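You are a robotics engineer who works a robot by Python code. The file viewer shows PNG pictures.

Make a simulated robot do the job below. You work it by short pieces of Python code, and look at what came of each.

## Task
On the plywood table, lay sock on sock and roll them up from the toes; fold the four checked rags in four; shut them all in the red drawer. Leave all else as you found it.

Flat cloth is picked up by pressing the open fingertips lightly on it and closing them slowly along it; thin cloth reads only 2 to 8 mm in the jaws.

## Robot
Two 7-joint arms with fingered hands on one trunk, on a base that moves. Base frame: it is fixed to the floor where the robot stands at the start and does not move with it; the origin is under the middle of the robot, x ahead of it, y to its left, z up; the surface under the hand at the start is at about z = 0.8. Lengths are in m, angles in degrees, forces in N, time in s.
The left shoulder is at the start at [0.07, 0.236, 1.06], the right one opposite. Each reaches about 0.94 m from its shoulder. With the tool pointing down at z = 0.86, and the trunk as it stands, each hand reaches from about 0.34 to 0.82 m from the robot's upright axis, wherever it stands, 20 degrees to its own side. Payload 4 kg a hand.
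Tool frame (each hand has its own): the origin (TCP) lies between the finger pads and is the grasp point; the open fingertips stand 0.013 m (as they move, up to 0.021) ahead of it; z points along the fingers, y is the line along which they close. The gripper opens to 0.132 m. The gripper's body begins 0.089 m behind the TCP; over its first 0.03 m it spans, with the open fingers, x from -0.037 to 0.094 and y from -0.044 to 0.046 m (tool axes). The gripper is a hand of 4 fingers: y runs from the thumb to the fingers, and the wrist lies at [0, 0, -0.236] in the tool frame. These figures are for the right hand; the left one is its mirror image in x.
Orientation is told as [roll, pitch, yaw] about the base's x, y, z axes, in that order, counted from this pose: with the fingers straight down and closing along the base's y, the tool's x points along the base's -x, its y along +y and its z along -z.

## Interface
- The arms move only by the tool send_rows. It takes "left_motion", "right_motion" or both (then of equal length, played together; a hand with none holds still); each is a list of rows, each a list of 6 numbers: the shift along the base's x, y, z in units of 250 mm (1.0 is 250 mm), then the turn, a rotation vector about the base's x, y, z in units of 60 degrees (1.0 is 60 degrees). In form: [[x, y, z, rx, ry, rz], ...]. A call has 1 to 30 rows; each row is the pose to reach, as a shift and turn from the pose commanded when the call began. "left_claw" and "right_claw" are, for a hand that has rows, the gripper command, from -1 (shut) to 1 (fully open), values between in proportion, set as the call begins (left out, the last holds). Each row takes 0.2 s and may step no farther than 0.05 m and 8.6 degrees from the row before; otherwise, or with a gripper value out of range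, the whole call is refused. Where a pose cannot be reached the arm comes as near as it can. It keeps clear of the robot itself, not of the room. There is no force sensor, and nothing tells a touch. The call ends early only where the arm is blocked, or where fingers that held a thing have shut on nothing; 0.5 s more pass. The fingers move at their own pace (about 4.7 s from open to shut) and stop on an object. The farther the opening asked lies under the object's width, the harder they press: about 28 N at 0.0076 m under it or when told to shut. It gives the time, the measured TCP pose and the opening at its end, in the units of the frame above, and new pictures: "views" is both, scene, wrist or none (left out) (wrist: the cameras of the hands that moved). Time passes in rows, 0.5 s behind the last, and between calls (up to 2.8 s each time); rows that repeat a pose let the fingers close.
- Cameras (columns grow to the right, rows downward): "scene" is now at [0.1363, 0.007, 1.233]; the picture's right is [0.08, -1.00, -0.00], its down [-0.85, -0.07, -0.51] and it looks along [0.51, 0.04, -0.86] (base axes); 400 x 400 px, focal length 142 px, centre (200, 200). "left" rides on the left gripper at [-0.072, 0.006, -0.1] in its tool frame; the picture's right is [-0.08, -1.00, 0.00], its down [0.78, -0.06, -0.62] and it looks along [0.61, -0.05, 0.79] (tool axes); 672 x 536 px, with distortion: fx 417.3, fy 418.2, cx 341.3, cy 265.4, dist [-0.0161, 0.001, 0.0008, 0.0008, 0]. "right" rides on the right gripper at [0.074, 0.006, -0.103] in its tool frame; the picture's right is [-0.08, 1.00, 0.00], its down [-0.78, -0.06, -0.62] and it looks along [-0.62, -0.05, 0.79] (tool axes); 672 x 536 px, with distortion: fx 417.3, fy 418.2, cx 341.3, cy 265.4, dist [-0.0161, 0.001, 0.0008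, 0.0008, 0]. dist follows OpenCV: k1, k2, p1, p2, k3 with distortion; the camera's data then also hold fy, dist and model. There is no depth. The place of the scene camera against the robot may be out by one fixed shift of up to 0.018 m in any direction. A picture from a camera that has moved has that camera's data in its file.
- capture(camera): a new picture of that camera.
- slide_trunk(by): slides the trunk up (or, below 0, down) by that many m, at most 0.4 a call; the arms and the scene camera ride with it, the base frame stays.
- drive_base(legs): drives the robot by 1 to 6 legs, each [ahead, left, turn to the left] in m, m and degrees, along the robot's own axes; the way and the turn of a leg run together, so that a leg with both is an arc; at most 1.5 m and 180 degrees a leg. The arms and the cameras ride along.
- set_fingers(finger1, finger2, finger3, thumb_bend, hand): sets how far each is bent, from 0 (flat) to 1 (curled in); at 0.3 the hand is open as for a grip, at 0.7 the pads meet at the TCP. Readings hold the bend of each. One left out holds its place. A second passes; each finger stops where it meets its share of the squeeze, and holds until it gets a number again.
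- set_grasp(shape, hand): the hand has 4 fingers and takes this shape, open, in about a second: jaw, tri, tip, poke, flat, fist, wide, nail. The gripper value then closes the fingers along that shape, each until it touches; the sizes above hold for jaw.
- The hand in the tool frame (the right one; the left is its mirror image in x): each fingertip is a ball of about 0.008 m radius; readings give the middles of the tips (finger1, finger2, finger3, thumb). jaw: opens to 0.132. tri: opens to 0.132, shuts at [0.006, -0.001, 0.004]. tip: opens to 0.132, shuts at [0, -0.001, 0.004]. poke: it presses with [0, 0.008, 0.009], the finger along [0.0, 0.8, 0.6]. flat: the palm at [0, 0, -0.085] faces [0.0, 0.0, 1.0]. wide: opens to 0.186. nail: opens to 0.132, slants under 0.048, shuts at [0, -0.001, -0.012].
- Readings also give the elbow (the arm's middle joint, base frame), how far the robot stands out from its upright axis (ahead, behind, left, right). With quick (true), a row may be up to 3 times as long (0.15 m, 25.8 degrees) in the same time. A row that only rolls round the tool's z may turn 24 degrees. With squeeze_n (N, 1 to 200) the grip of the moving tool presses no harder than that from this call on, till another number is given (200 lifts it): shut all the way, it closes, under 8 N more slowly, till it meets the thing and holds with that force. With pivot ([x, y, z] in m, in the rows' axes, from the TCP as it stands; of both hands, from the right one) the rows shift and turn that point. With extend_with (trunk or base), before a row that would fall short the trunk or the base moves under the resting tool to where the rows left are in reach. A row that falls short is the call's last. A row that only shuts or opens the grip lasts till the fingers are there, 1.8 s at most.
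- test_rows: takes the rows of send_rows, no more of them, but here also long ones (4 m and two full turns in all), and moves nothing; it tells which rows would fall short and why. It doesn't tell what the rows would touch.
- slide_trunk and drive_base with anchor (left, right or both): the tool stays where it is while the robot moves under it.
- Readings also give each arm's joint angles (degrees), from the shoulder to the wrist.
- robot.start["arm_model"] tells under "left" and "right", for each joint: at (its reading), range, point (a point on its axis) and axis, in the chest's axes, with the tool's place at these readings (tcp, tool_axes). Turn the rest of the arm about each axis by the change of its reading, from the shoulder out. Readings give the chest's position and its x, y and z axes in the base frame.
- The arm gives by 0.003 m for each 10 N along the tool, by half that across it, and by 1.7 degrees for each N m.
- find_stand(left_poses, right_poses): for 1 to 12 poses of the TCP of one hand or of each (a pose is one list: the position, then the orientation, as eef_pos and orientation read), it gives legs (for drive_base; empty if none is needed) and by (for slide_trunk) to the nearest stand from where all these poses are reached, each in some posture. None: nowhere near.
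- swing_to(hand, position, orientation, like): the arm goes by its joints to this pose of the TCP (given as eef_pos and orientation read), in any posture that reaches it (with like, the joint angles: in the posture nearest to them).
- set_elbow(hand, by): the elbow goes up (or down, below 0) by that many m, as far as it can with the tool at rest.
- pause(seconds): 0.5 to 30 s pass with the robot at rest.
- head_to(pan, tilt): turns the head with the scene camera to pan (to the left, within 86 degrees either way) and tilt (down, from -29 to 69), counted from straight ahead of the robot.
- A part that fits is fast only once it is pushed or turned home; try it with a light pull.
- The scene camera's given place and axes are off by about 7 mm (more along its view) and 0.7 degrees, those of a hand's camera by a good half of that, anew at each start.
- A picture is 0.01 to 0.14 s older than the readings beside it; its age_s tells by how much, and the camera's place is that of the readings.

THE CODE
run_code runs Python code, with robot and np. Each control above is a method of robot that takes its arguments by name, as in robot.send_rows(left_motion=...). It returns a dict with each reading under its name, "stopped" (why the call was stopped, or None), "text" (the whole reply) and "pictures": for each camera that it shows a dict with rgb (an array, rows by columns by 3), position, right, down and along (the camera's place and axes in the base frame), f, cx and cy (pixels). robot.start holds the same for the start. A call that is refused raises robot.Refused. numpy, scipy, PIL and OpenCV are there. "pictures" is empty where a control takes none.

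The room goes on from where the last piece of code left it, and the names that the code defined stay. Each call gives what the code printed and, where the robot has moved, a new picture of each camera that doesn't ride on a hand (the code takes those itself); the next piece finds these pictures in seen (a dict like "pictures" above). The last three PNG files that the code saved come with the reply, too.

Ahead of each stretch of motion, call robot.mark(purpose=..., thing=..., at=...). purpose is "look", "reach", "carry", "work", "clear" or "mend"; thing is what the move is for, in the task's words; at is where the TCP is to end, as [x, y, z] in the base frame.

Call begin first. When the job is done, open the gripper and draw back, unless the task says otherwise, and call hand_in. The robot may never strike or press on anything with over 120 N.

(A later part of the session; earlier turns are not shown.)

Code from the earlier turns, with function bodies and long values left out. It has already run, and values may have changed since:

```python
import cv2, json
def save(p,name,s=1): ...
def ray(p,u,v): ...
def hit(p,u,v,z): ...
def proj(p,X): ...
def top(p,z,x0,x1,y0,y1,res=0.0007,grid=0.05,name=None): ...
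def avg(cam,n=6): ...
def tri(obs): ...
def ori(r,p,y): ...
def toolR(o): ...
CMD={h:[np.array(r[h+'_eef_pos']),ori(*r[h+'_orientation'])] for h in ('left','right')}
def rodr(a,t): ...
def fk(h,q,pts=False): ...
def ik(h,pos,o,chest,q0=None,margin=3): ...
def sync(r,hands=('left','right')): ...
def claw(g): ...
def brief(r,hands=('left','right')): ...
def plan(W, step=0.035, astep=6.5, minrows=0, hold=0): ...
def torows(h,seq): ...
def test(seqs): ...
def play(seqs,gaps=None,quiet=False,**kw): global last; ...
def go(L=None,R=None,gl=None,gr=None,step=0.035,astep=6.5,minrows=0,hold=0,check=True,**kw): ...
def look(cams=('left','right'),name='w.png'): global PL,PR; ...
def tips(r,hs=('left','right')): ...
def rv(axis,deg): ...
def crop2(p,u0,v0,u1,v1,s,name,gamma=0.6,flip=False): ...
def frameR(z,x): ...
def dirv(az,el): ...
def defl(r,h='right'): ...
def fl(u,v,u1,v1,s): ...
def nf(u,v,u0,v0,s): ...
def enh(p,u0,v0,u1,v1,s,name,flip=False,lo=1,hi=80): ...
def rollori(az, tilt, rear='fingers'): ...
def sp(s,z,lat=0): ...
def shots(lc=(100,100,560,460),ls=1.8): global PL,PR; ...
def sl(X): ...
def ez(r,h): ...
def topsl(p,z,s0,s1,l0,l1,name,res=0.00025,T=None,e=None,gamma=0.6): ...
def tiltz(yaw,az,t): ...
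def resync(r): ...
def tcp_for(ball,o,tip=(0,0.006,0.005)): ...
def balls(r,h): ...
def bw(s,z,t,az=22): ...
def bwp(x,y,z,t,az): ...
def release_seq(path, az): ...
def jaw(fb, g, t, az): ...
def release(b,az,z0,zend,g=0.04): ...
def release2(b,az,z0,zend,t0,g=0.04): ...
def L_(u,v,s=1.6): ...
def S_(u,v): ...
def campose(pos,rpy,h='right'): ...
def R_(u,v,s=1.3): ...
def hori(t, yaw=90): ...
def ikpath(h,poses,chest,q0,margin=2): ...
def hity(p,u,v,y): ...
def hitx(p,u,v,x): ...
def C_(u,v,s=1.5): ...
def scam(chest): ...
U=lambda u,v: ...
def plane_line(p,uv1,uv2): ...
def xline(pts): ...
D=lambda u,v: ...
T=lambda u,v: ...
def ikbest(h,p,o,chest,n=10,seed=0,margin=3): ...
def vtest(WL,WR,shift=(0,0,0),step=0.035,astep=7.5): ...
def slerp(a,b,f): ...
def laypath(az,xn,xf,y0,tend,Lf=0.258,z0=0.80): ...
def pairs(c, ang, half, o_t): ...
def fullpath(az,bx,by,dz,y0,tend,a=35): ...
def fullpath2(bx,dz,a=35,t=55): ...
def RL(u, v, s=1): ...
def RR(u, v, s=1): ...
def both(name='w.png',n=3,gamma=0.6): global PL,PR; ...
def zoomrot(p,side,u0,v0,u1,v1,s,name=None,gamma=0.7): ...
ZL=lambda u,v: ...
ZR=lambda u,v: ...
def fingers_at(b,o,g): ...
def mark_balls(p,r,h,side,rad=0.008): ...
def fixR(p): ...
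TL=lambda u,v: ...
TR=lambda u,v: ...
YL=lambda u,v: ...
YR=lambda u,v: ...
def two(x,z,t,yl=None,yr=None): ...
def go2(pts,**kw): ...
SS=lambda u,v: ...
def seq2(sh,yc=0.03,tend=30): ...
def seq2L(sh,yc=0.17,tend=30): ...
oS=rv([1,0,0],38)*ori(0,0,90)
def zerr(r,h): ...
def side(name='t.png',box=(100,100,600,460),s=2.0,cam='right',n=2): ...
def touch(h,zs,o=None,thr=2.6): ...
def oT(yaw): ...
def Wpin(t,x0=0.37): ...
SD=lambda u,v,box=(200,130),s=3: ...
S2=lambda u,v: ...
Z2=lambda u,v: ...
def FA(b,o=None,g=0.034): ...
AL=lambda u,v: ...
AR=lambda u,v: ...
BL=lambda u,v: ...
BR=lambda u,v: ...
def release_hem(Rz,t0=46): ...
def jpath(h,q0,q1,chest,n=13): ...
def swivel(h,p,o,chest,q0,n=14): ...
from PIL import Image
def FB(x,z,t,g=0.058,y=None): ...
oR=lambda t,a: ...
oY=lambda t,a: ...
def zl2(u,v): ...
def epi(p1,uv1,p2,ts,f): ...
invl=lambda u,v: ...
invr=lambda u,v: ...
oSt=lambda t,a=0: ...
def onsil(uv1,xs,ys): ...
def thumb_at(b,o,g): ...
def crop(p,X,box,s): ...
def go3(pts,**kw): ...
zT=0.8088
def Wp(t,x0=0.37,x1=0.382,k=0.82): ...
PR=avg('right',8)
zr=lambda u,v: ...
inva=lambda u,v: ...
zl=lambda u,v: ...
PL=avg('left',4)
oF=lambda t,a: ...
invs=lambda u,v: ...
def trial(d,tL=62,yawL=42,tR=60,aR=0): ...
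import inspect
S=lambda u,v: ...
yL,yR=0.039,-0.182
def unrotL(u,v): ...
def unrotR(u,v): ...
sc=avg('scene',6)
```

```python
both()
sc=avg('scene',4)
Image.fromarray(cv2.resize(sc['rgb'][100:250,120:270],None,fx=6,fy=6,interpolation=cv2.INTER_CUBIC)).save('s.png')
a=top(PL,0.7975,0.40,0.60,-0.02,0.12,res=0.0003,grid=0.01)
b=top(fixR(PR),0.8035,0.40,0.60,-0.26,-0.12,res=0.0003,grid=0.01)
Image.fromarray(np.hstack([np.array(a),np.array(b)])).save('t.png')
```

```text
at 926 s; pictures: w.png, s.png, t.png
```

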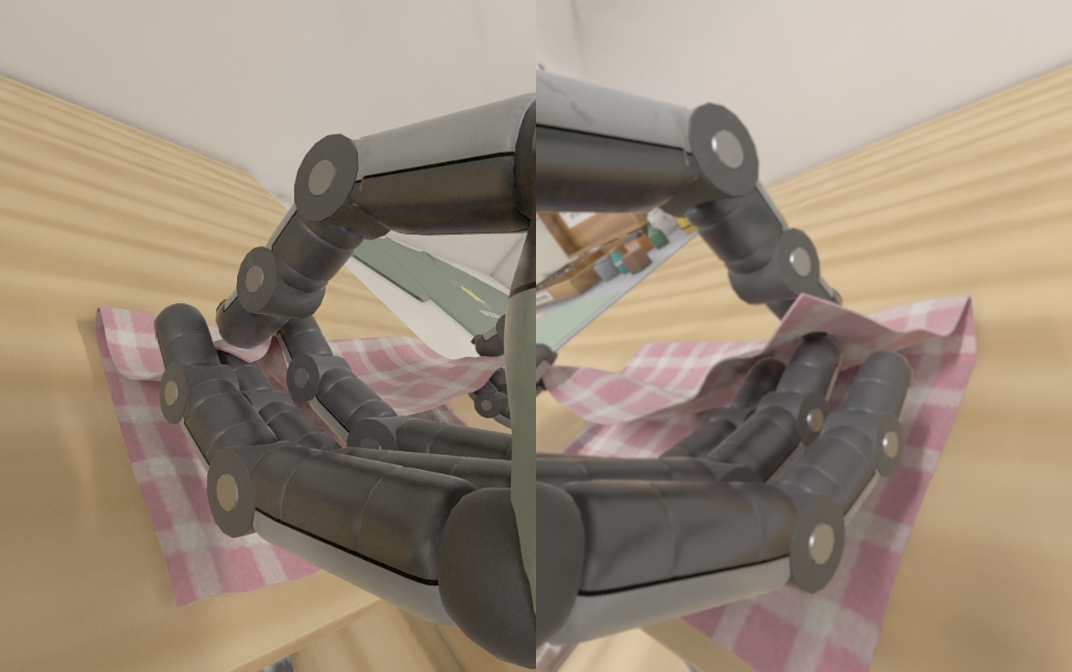

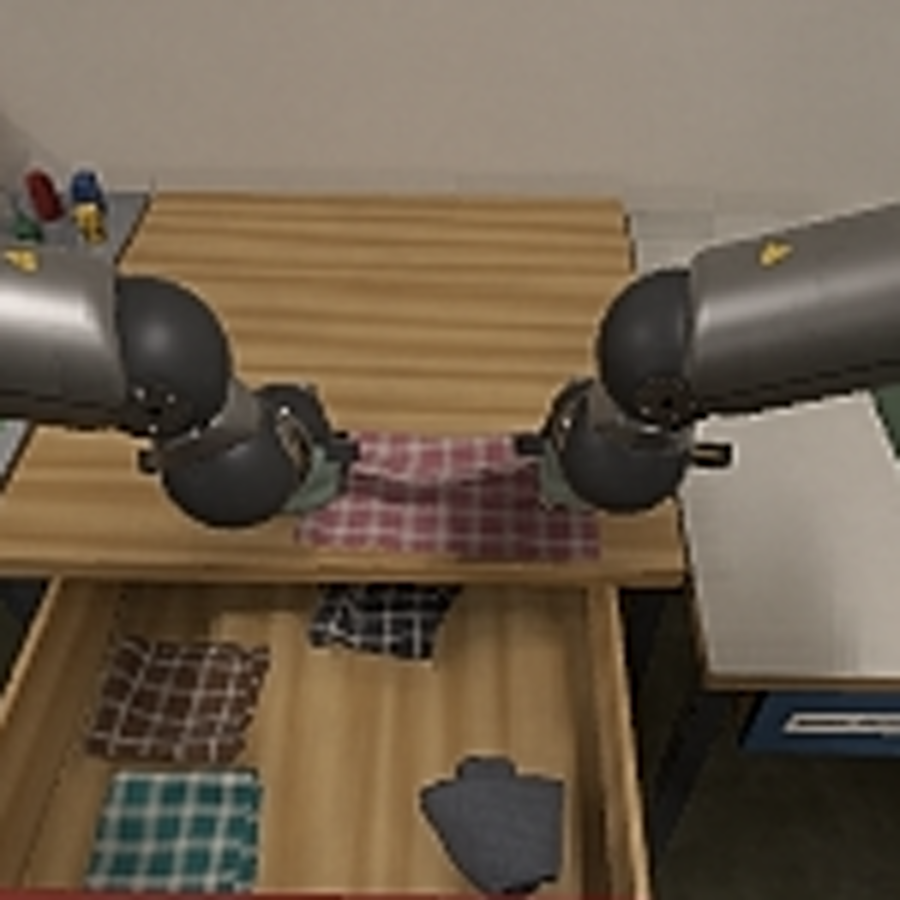

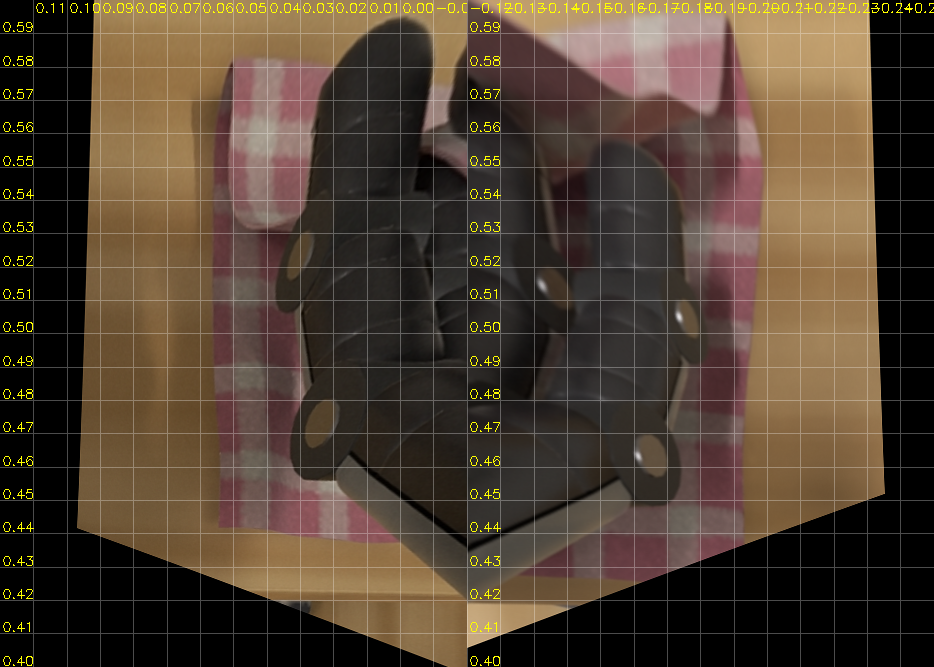

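```python
Rz=rv([0,0,1],-2.5)
WL=[([0.464,0.042,0.840],Rz*hori(48)),([0.447,0.044,0.823],Rz*hori(46))]
WR=[([0.465,-0.184,0.843],Rz*hori(48)),([0.439,-0.186,0.829],Rz*hori(46))]
robot.mark(purpose='work',thing='pink rag',at=[0.439,-0.186,0.829])
r=go(L=WL,R=WR,step=0.014)
both()
sc=avg('scene',4)
Image.fromarray(cv2.resize(sc['rgb'][100:250,120:270],None,fx=6,fy=6,interpolation=cv2.INTER_CUBIC)).save('s.png')
```

```text
left [0.4457 0.0439 0.8237] [-46.1, 0.1, 87.6] err [-1.3 -0.1  0.7] gap 0.0 q [102.3, 33.8, -124.8, 112.8, -43.8, -44.9, -23.2]
right [ 0.4404 -0.185   0.8294] [-44.8, 0.5, 88.1] err [1.4 1.  0.4] gap 0.0171 q [104.0, 16.4, -123.6, 106.9, -57.7, -40.3, -1.1]
at 928 s; pictures: scene, w.png, s.png
```

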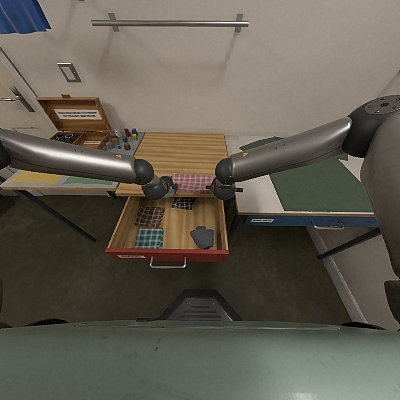

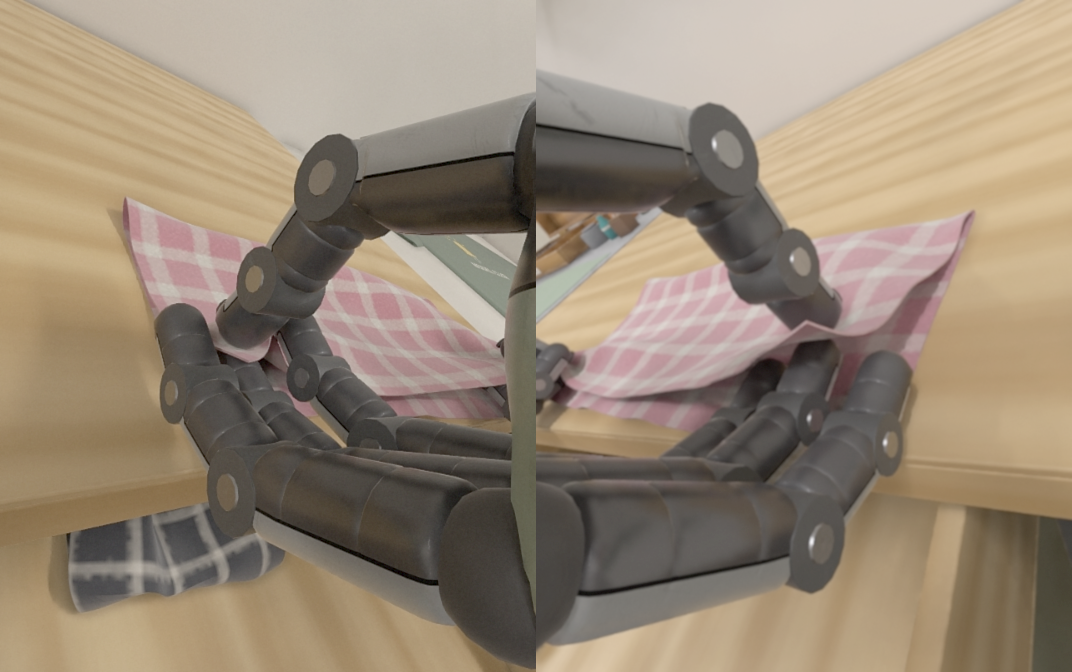

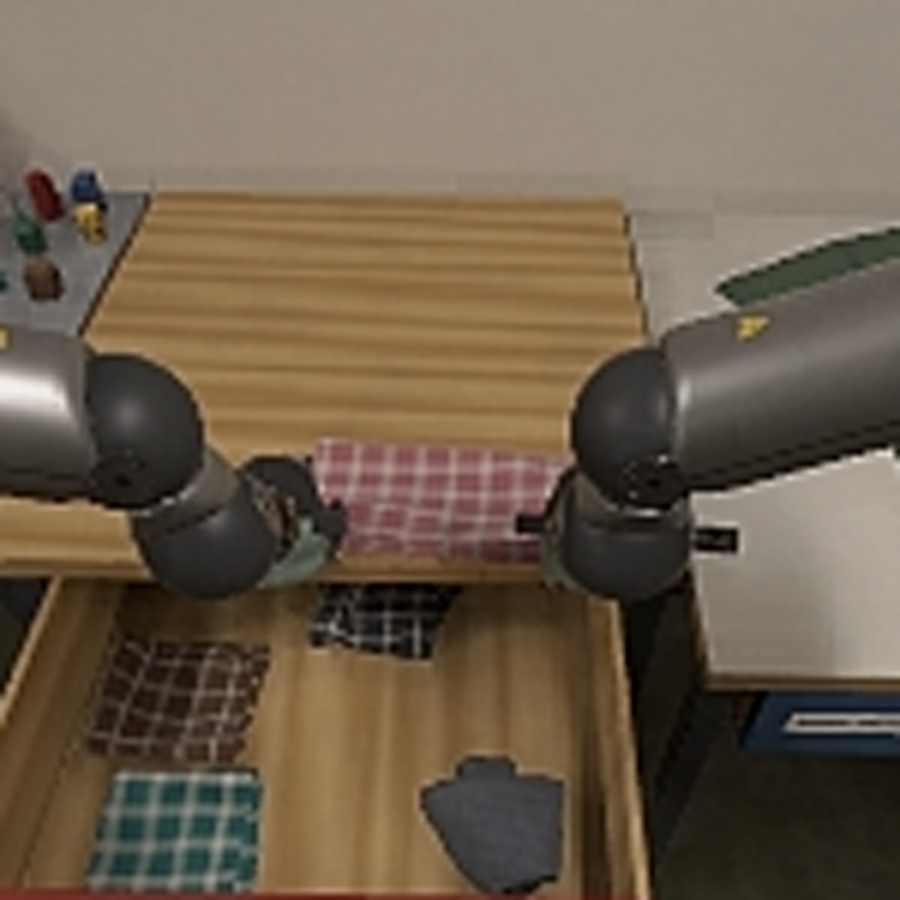

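```python
def release_hem2(Rz,pre,t0=46):
    bs={h:toolR(CMD[h][1])@np.array([0,0.010,0.005])+CMD[h][0]+np.array(pre[h]) for h in ('left','right')}
    prof=[(0,0,t0,0.004),(0,0,t0-1,0.009),(0,-0.001,t0-3,0.015),(-0.002,-0.002,t0-5,0.02),(-0.006,-0.003,t0-8,0.024),(-0.012,-0.003,t0-10,0.024),(-0.02,-0.003,t0-11,0.024),(-0.03,-0.003,t0-12,0.024),(-0.042,0.0,t0-12,0.024),(-0.055,0.008,t0-12,0.024)]
    return {h:[fingers_at(b+Rz.apply([dx,0,dz]),Rz*hori(t),g) for dx,dz,t,g in prof] for h,b in bs.items()}
robot.mark(purpose='work',thing='pink rag',at=[0.437,-0.186,0.829])
r=go(L=[([0.442,0.045,0.822],None)],R=[([0.437,-0.186,0.829],None)])
robot.mark(purpose='clear',thing='pink rag',at=[0.385,-0.184,0.84])
r=release_hem(Rz)
```

```text
left [0.4417 0.0451 0.8225] [-46.2, 0.1, 87.6] err [-0.3  0.1  0.5] gap 0.0 q [102.2, 34.1, -124.9, 113.5, -44.0, -45.5, -23.0]
right [ 0.438  -0.1845  0.8295] [-44.8, 0.4, 88.0] err [1.  1.5 0.5] gap 0.0171 q [104.0, 16.4, -123.5, 107.3, -58.1, -40.5, -0.6]
every row is in reach
left [0.397  0.0476 0.8355] [-34.2, 0.2, 87.5] err [-0.5  0.7  0.8] gap 0.0246 q [106.4, 35.2, -120.5, 117.3, -57.0, -30.7, -15.0]
right [ 0.3932 -0.1836  0.8423] [-32.9, 0.1, 88.3] err [0.7 0.5 0.6] gap 0.0222 q [107.9, 18.8, -119.3, 111.3, -63.2, -25.4, 1.2]
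at 932 s; pictures: scene
```

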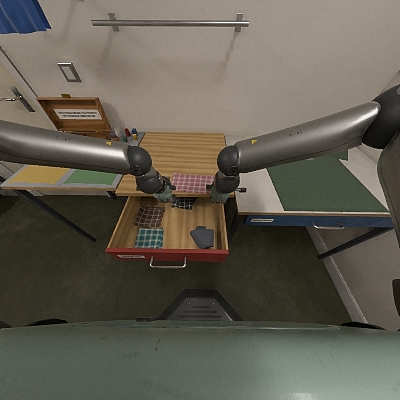

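```python
both()
sc=avg('scene',4)
Image.fromarray(cv2.resize(sc['rgb'][100:250,120:270],None,fx=6,fy=6,interpolation=cv2.INTER_CUBIC)).save('s.png')
a=top(PL,0.7995,0.40,0.60,-0.08,0.10,res=0.0003,grid=0.02)
b=top(fixR(PR),0.8055,0.40,0.60,-0.24,-0.06,res=0.0003,grid=0.02)
Image.fromarray(np.hstack([np.array(a),np.array(b)])).save('t.png')
```

```text
at 932 s; pictures: w.png, s.png, t.png
```

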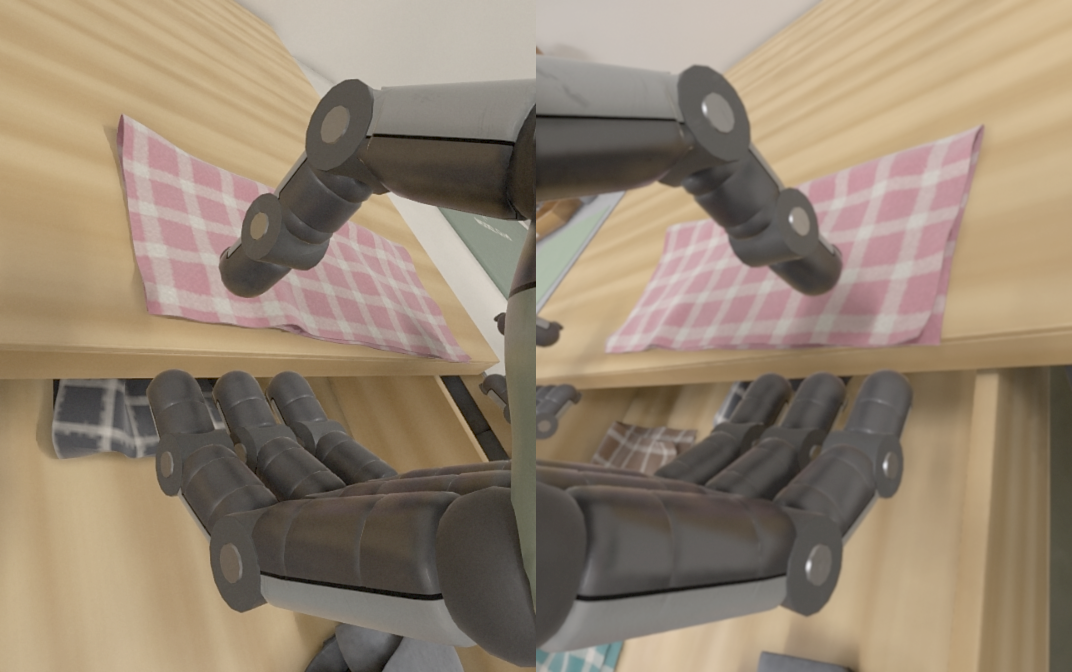

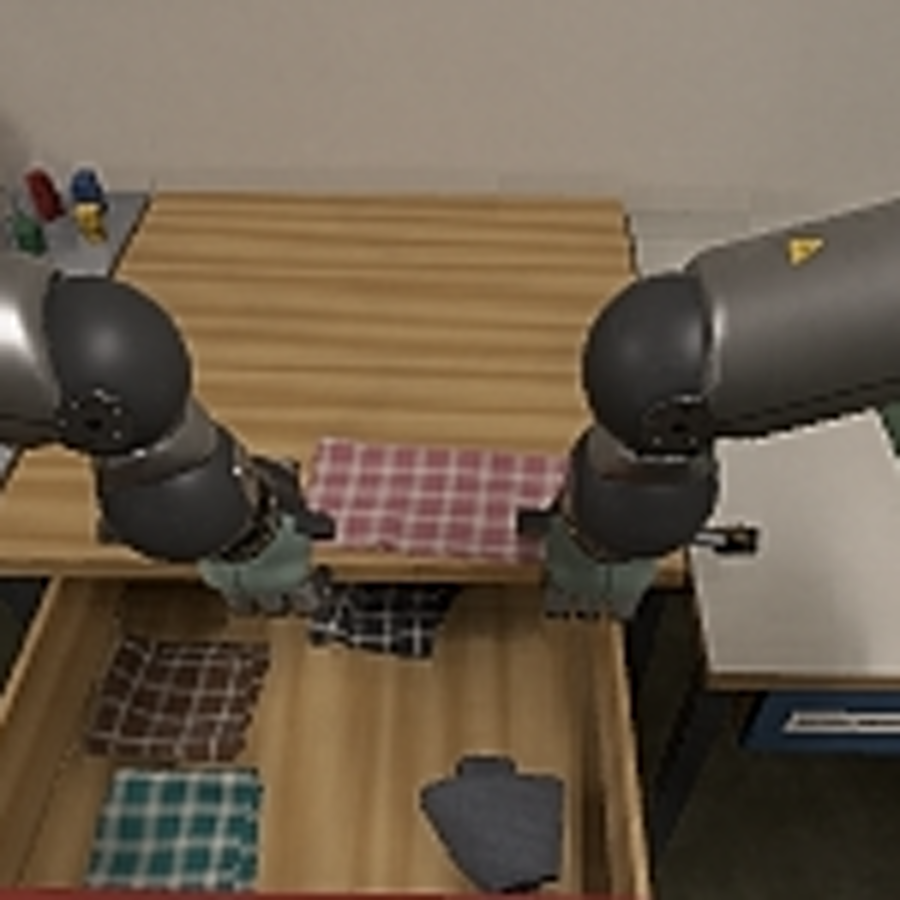

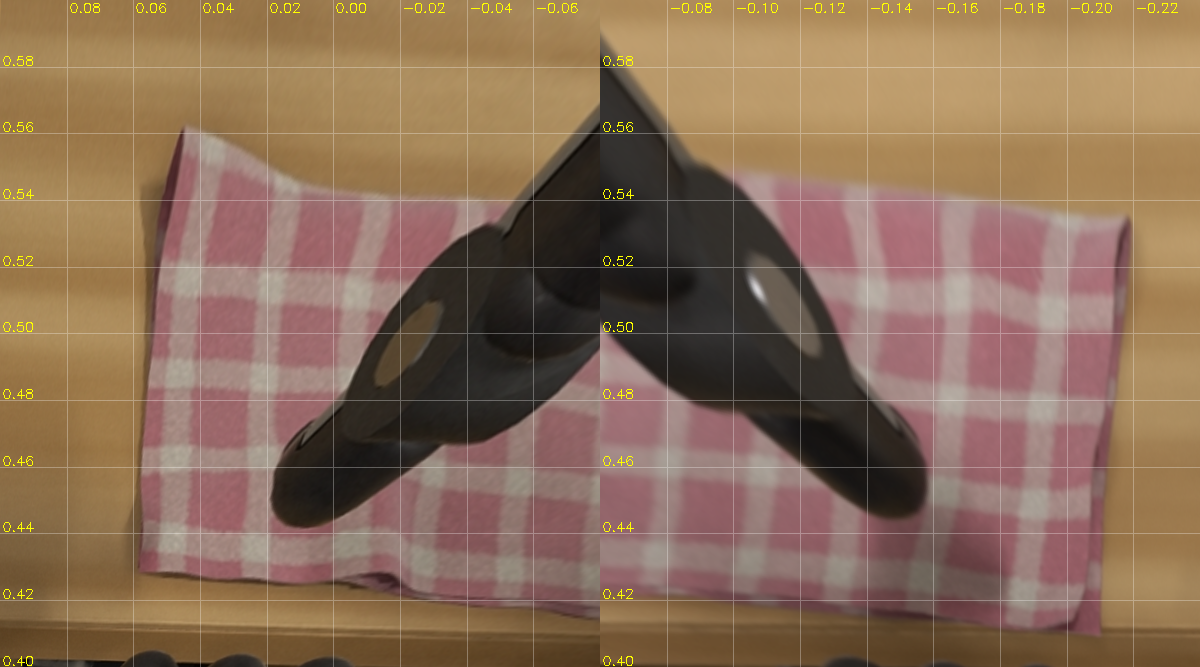

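```python
print(oS.as_euler('xyz',degrees=True), zT)
WL=[([0.372,0.0,0.858],oY(18,-42)),([0.365,-0.076,0.858],oT(-3.7))]
WR=[([0.35,-0.235,0.868],slerp(CMD['right'][1],oS,0.5)),([0.31,-0.275,0.875],oS)]
print(vtest(WL,WR,astep=8))
robot.mark(purpose='reach',thing='pink rag',at=[0.485,-0.076,0.858])
r=go(L=WL,R=WR,gl=0.11,gr=0.12,astep=8)
print(r['robot x, y, heading'] if 'robot x, y, heading' in r else r.keys())
```

```text
[  0. -38.  90.] 0.8088
(13, 'every row is in reach')
left [ 0.3637 -0.0762  0.8594] [0.5, 0.0, -3.8] err [-1.3 -0.2  1.4] gap 0.1094 q [114.9, 6.2, -124.8, 88.3, -59.2, 25.3, -101.8]
right [ 0.311  -0.2742  0.8757] [0.8, -38.3, 90.6] err [1.  0.8 0.7] gap 0.121 q [105.2, 59.0, -115.2, 108.3, -45.7, 28.7, -34.7]
[-0.1906, -0.1025, -0.4]
at 935 s; pictures: scene
```

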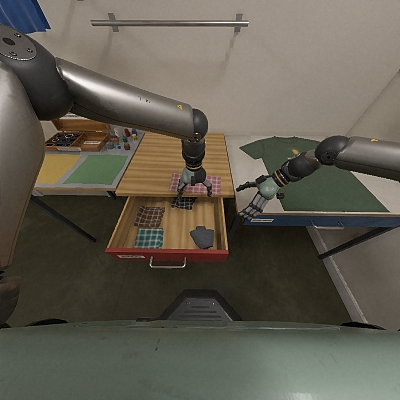

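```python
robot.mark(purpose='reach',thing='pink rag',at=[0.485,-0.076,0.858])
r=robot.drive_base(legs=[[0.12,0,0]]); last=r; sync(r)
print(r['stopped'], r['robot x, y, heading']); brief(r)
both()
a=top(PL,0.7995,0.38,0.60,-0.24,0.10,res=0.0004,grid=0.02,name='t.png')
```

```text
None [-0.0747, -0.1021, -0.3]
left [ 0.4832 -0.0755  0.8589] [0.5, 0.0, -3.5] err [0. 0. 0.] gap 0.1094 q [114.8, 6.1, -124.8, 88.2, -59.1, 25.3, -101.8]
right [ 0.4305 -0.2736  0.8755] [0.8, -38.3, 90.9] err [0. 0. 0.] gap 0.121 q [105.2, 59.0, -115.2, 108.3, -45.7, 28.7, -34.7]
at 937 s; pictures: scene, w.png, t.png
```

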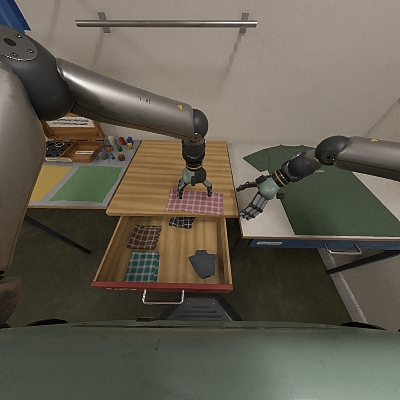

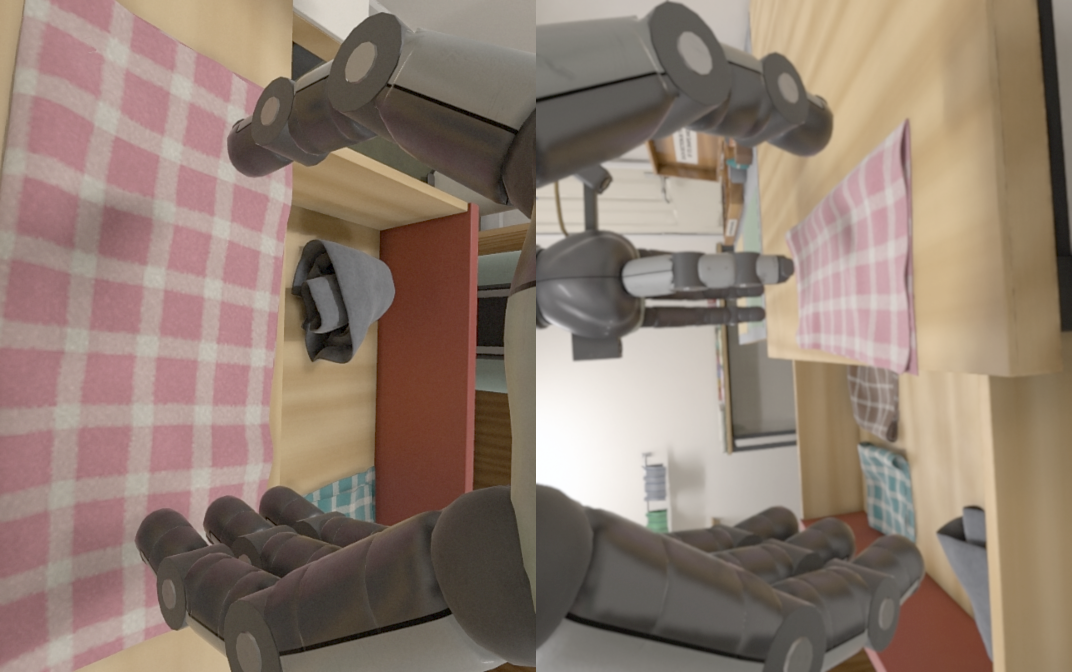

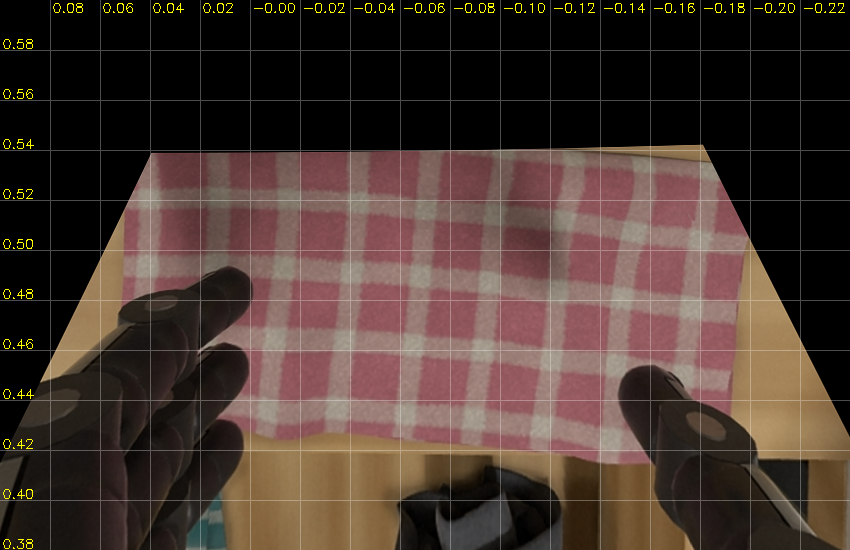

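```python
robot.mark(purpose='reach',thing='pink rag',at=[0.484,-0.073,0.809])
r=go(L=[([0.484,-0.073,0.822],oT(-4)),([0.484,-0.073,0.812],oT(-4))],step=[0.02,0.006])
r=touch('left',[0.8088],thr=1.2)
```

```text
left [ 0.484  -0.0718  0.8122] [0.5, 0.0, -4.0] err [0.  1.2 0.2] gap 0.1094 q [110.0, 5.5, -126.9, 86.7, -56.6, 21.4, -102.6]
z 0.8088 meas 0.8107 err 1.9 [0.6, 0.0, -4.0] 0.1094
at 939 s; pictures: scene
```

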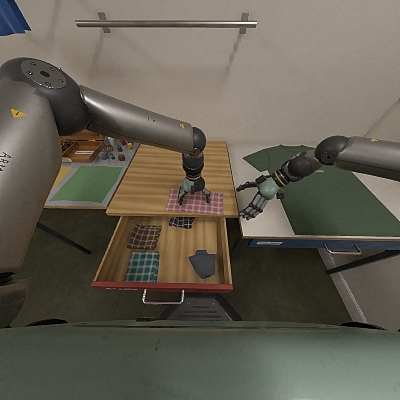

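```python
zT=0.809
tw=[(0.507,-0.070,3),(0.527,-0.053,23),(0.541,-0.015,52),(0.534,0.018,79),(0.524,0.030,92)]
WL=[([x,y,zT],oT(a)) for x,y,a in tw]
print(vtest(WL,None,step=0.014,astep=6.5))
robot.mark(purpose='work',thing='pink rag',at=[0.524,0.030,zT])
r=go(L=WL,step=0.014)
both()
a=top(PL,0.7995,0.36,0.68,-0.08,0.14,res=0.0004,grid=0.02)
b=top(fixR(PR),0.8055,0.36,0.68,-0.08,0.14,res=0.0004,grid=0.02)
Image.fromarray(np.hstack([np.array(a),np.array(b)])).save('t.png')
```

```text
(16, 'every row is in reach')
left [0.5239 0.0311 0.8101] [0.5, -0.1, 91.9] err [-0.1  1.1  1.1] gap 0.1102 q [101.0, 20.5, -114.9, 80.4, -71.0, 13.7, -27.9]
at 943 s; pictures: scene, w.png, t.png
```

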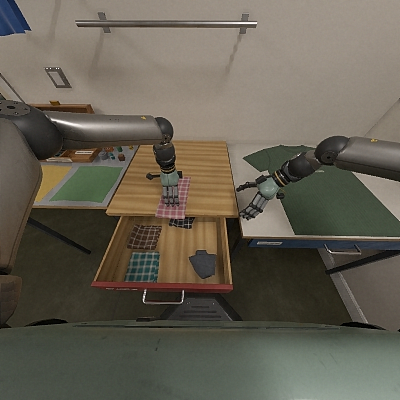

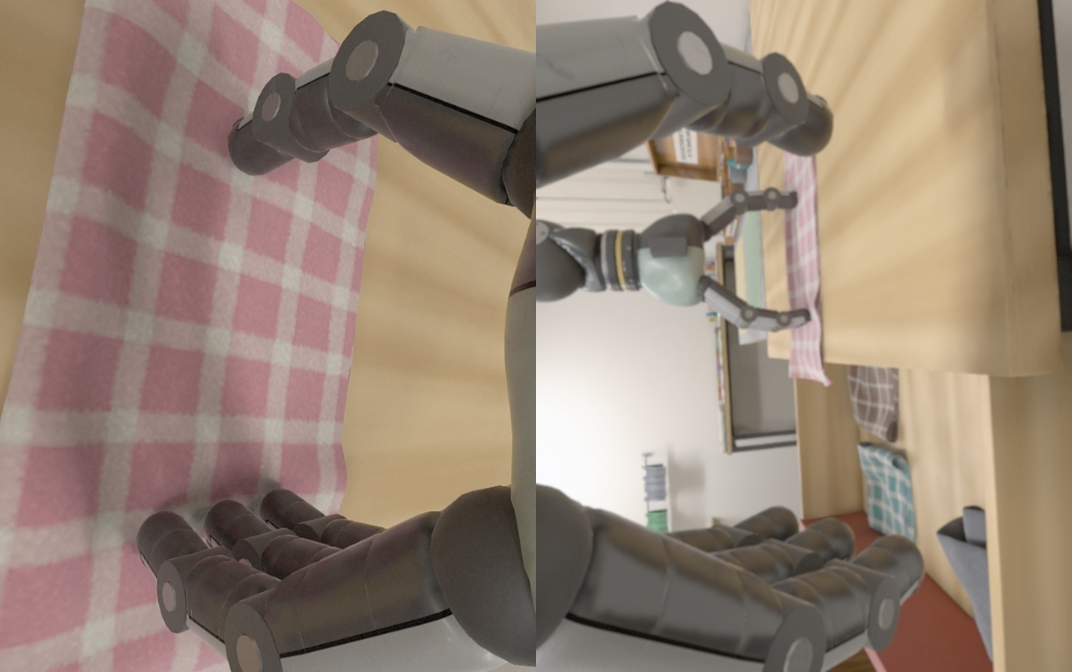

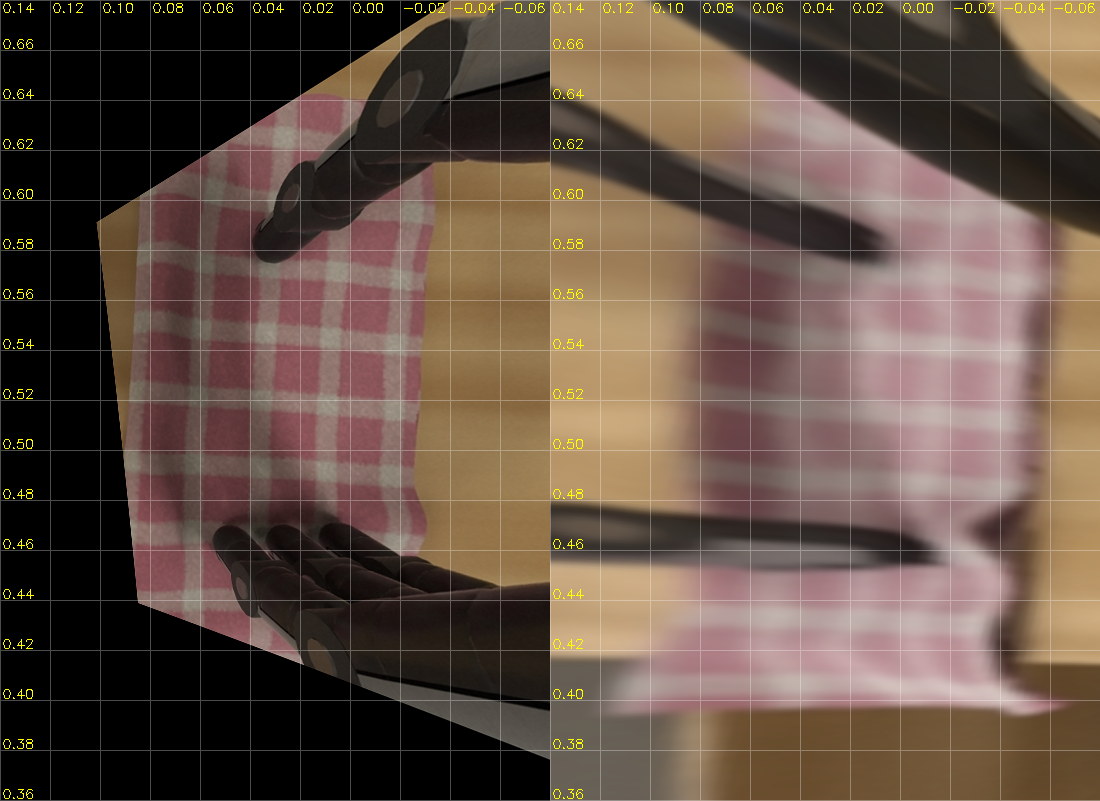

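```python
robot.mark(purpose='work',thing='pink rag',at=[0.521,0.030,zT])
r=go(L=[([0.521,0.030,zT],oT(95.5))],step=0.014)
yc=0.031
W=Wp(48); W[0]=([0.520,0.030,0.827],oT(94))
print(vtest(W,None,step=0.02))
robot.mark(purpose='reach',thing='near end of the pink rag',at=W[-1][0].round(3).tolist())
r=go(L=W,gl=0.04,step=[0.012,0.035,0.03,0.02,0.012],astep=7.5)
print(balls(r,'left'))
both()
```

```text
left [0.5209 0.0312 0.8103] [0.4, -0.3, 95.3] err [-0.1  1.2  1.3] gap 0.1104 q [100.7, 20.9, -114.2, 81.2, -71.7, 13.0, -24.2]
(11, 'every row is in reach')
left [0.4151 0.0319 0.7974] [-48.0, 0.1, 90.1] err [0.1 0.9 0.2] gap 0.0398 q [106.2, 5.1, -140.7, 133.2, -74.8, -58.5, 45.6]
[[0.3997 0.0543 0.773 ]
 [0.4004 0.0313 0.7733]
 [0.4003 0.0084 0.7734]
 [0.4385 0.0323 0.8177]]
at 947 s; pictures: scene, w.png
```

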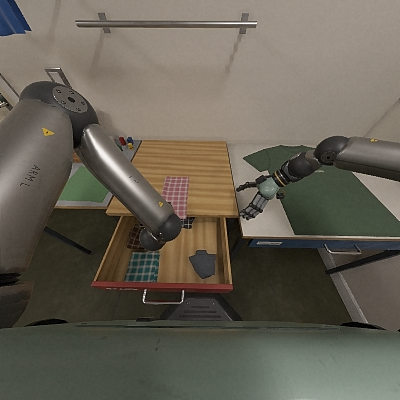

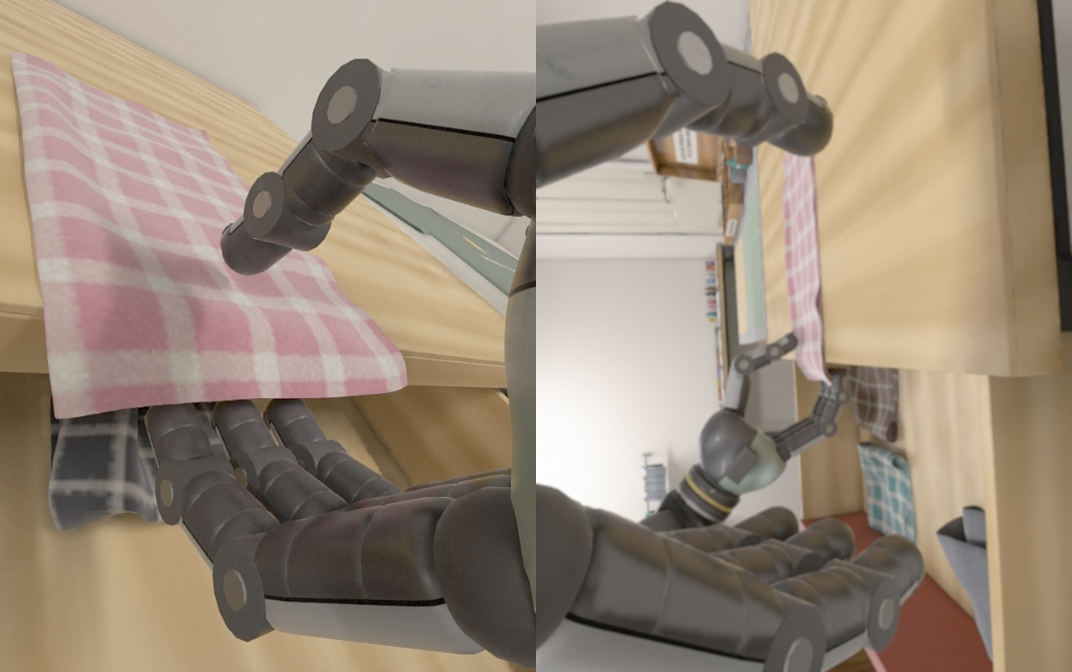

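```python
for u,v in [(55,417),(405,388),(12,55),(207,131)]:
    print(np.round(hit(PL,*unrotL(u,v),0.799),4))
gs=[0.0345,0.029,0.0235,0.018,0.0125,0.007,0.003,0.003,0.003]
zs=[0.777,0.782,0.787,0.791,0.794,0.7965,0.798,0.798,0.798]
seq={'left':[fingers_at([0.4015,yc,z],hori(48),g) for z,g in zip(zs,gs)]}
print(test(seq))
robot.mark(purpose='reach',thing='near end of the pink rag',at=seq['left'][-1][0].round(3).tolist())
r=play(seq,{'left':0.0},squeeze_n=8)
r=robot.set_fingers(finger1=0.675,finger2=0.74,finger3=0.675,thumb_bend=0.74,hand='left'); last=r
print(r['left_bend'],r['left_fingertips'])
both()
```

```text
[0.3848 0.088  0.799 ]
[ 0.3903 -0.0192  0.799 ]
[0.626  0.0866 0.799 ]
[ 0.6397 -0.038   0.799 ]
every row is in reach
left [0.4042 0.0317 0.8088] [-48.1, 0.1, 90.1] err [0.1 0.7 0.4] gap 0.0 q [109.3, -0.3, -142.4, 136.2, -76.7, -56.4, 54.2]
[0.68, 0.68, 0.71, 0.72] [[-0.0232, 0.011, 0.0048], [0.0004, 0.0106, 0.0075], [0.0228, 0.0056, 0.0046], [-0.0001, -0.0062, 0.0027]]
at 951 s; pictures: scene, w.png
```

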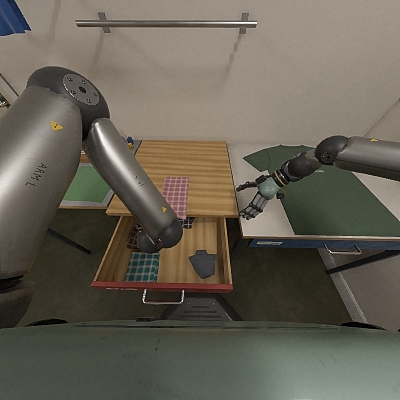

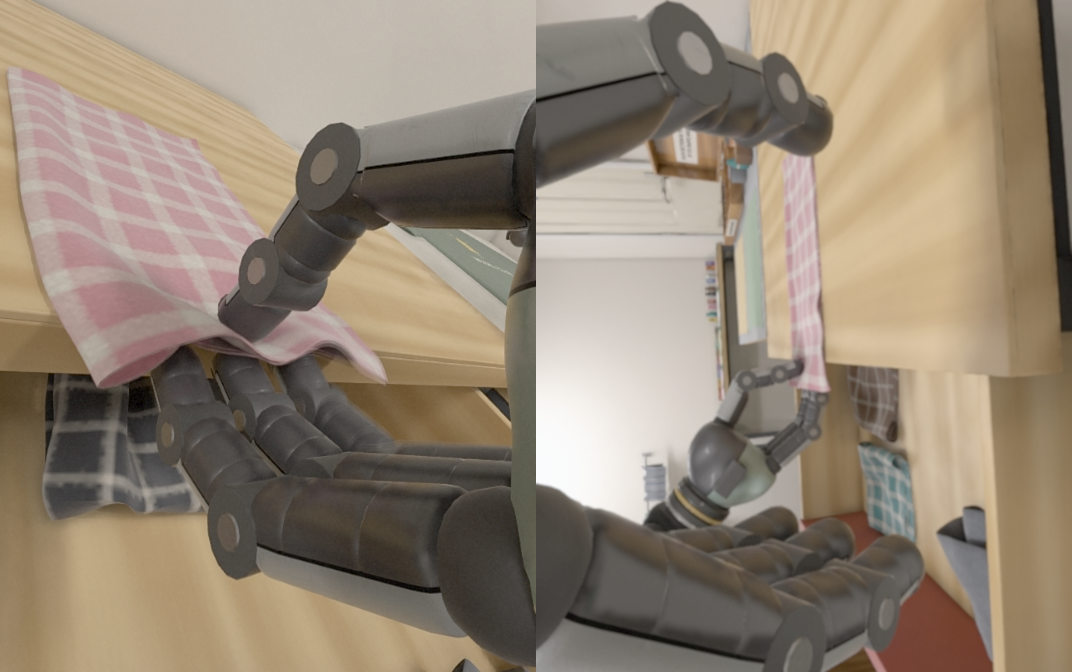

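```python
arc=[(0.398,0.852,34),(0.391,0.895,15),(0.393,0.922,0),(0.42,0.913,-7),(0.462,0.902,-15),(0.50,0.884,-20)]
WL=[([x,yc,z],hori(t)) for x,z,t in arc]
print(vtest(WL,None,step=0.018,astep=7))
robot.mark(purpose='work',thing='pink rag',at=[0.50,yc,0.884])
r=go(L=WL,step=0.018,astep=7)
```

```text
(14, 'every row is in reach')
left [0.4992 0.0319 0.8844] [19.9, -0.1, 89.9] err [-0.8  0.9  0.4] gap 0.0144 q [113.5, 4.8, -139.0, 65.6, -70.3, 56.4, -38.3]
at 956 s; pictures: scene
```

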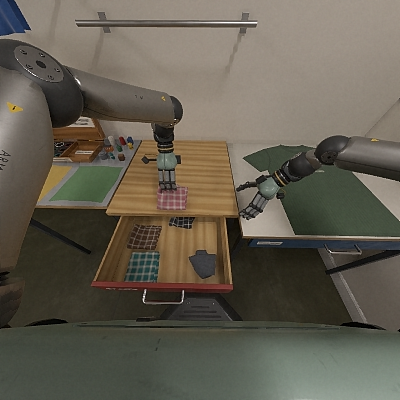

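```python
both()
a=top(PL,0.7995,0.40,0.64,-0.08,0.14,res=0.0004,grid=0.02)
b=top(fixR(PR),0.8055,0.40,0.64,-0.08,0.14,res=0.0004,grid=0.02)
Image.fromarray(np.hstack([np.array(a),np.array(b)])).save('t.png')
```

```text
at 958 s; pictures: w.png, t.png
```

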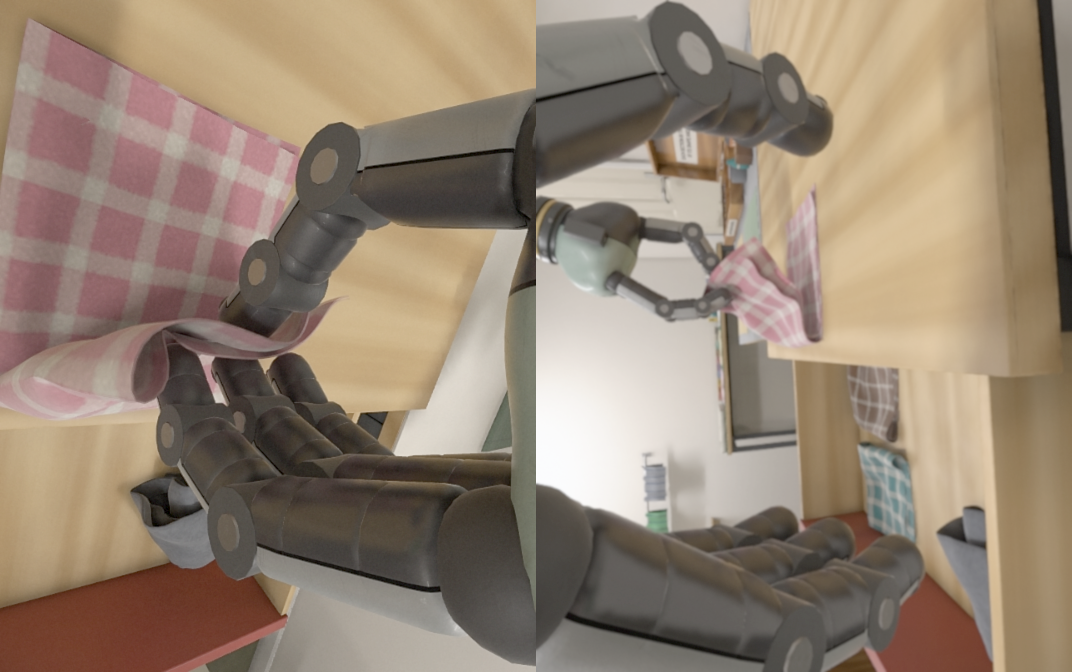

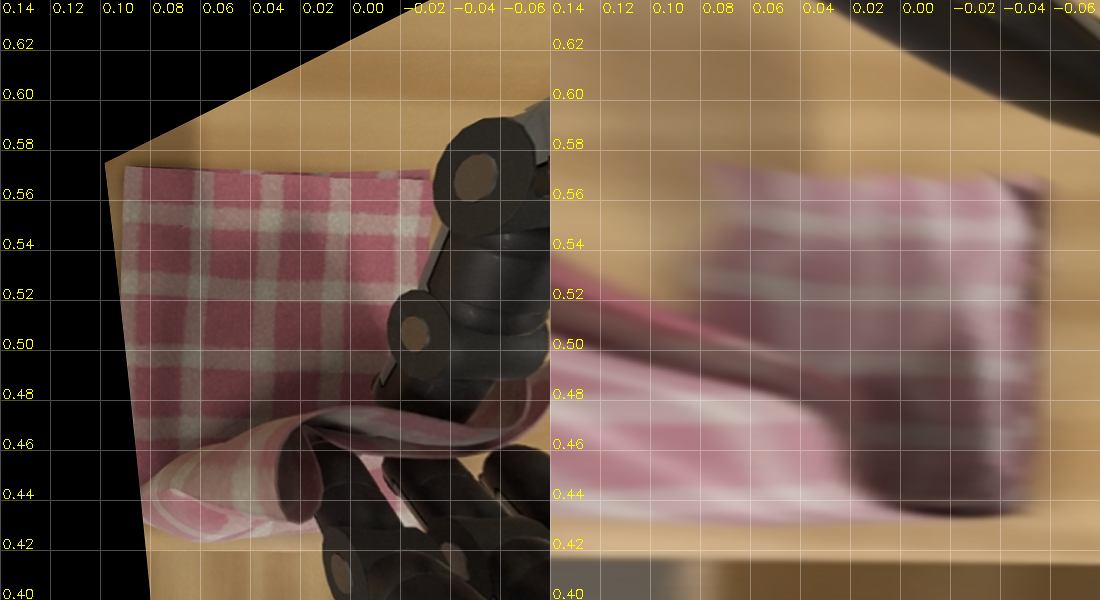

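```python
yc=0.030
robot.mark(purpose='work',thing='pink rag',at=[0.552,yc,0.837])
r=go(L=[([0.534,yc,0.861],hori(-20)),([0.552,yc,0.837],hori(-19))],step=0.014,astep=7)
```

```text
left hand would fall short: row 5, 6 (row 5: joint 3 at its end (1 is at the shoulder); short by 0.013 m and 0.0 degrees; the last pose is in reach with the trunk moved by 0.05 m; with extend_with the robot looks for a place from which the rows are in reach)
Traceback (most recent call last):
  File "code416", line 4, in <module>
    r=go(L=[([0.534,yc,0.861],hori(-20)),([0.552,yc,0.837],hori(-19))],step=0.014,astep=7)
  File "code7", line 60, in go
    if 'would fall short' in t: print(t); raise RuntimeError('unreachable')
                                          ^^^^^^^^^^^^^^^^^^^^^^^^^^^^^^^^^
RuntimeError: unreachable
at 958 s; pictures: scene
```

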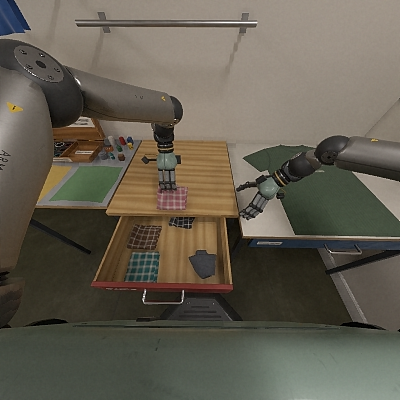

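```python
both()
a=top(PL,0.7995,0.40,0.64,-0.08,0.14,res=0.0004,grid=0.02,name='t.png')
sc=avg('scene',4)
Image.fromarray(cv2.resize(sc['rgb'][150:230,135:215],None,fx=10,fy=10,interpolation=cv2.INTER_CUBIC)).save('s.png')
print(balls(last,'left'))
```

```text
[[0.4865 0.055  0.8841]
 [0.4867 0.0315 0.881 ]
 [0.4855 0.0089 0.8833]
 [0.5041 0.032  0.8798]]
at 961 s; pictures: w.png, t.png, s.png
```

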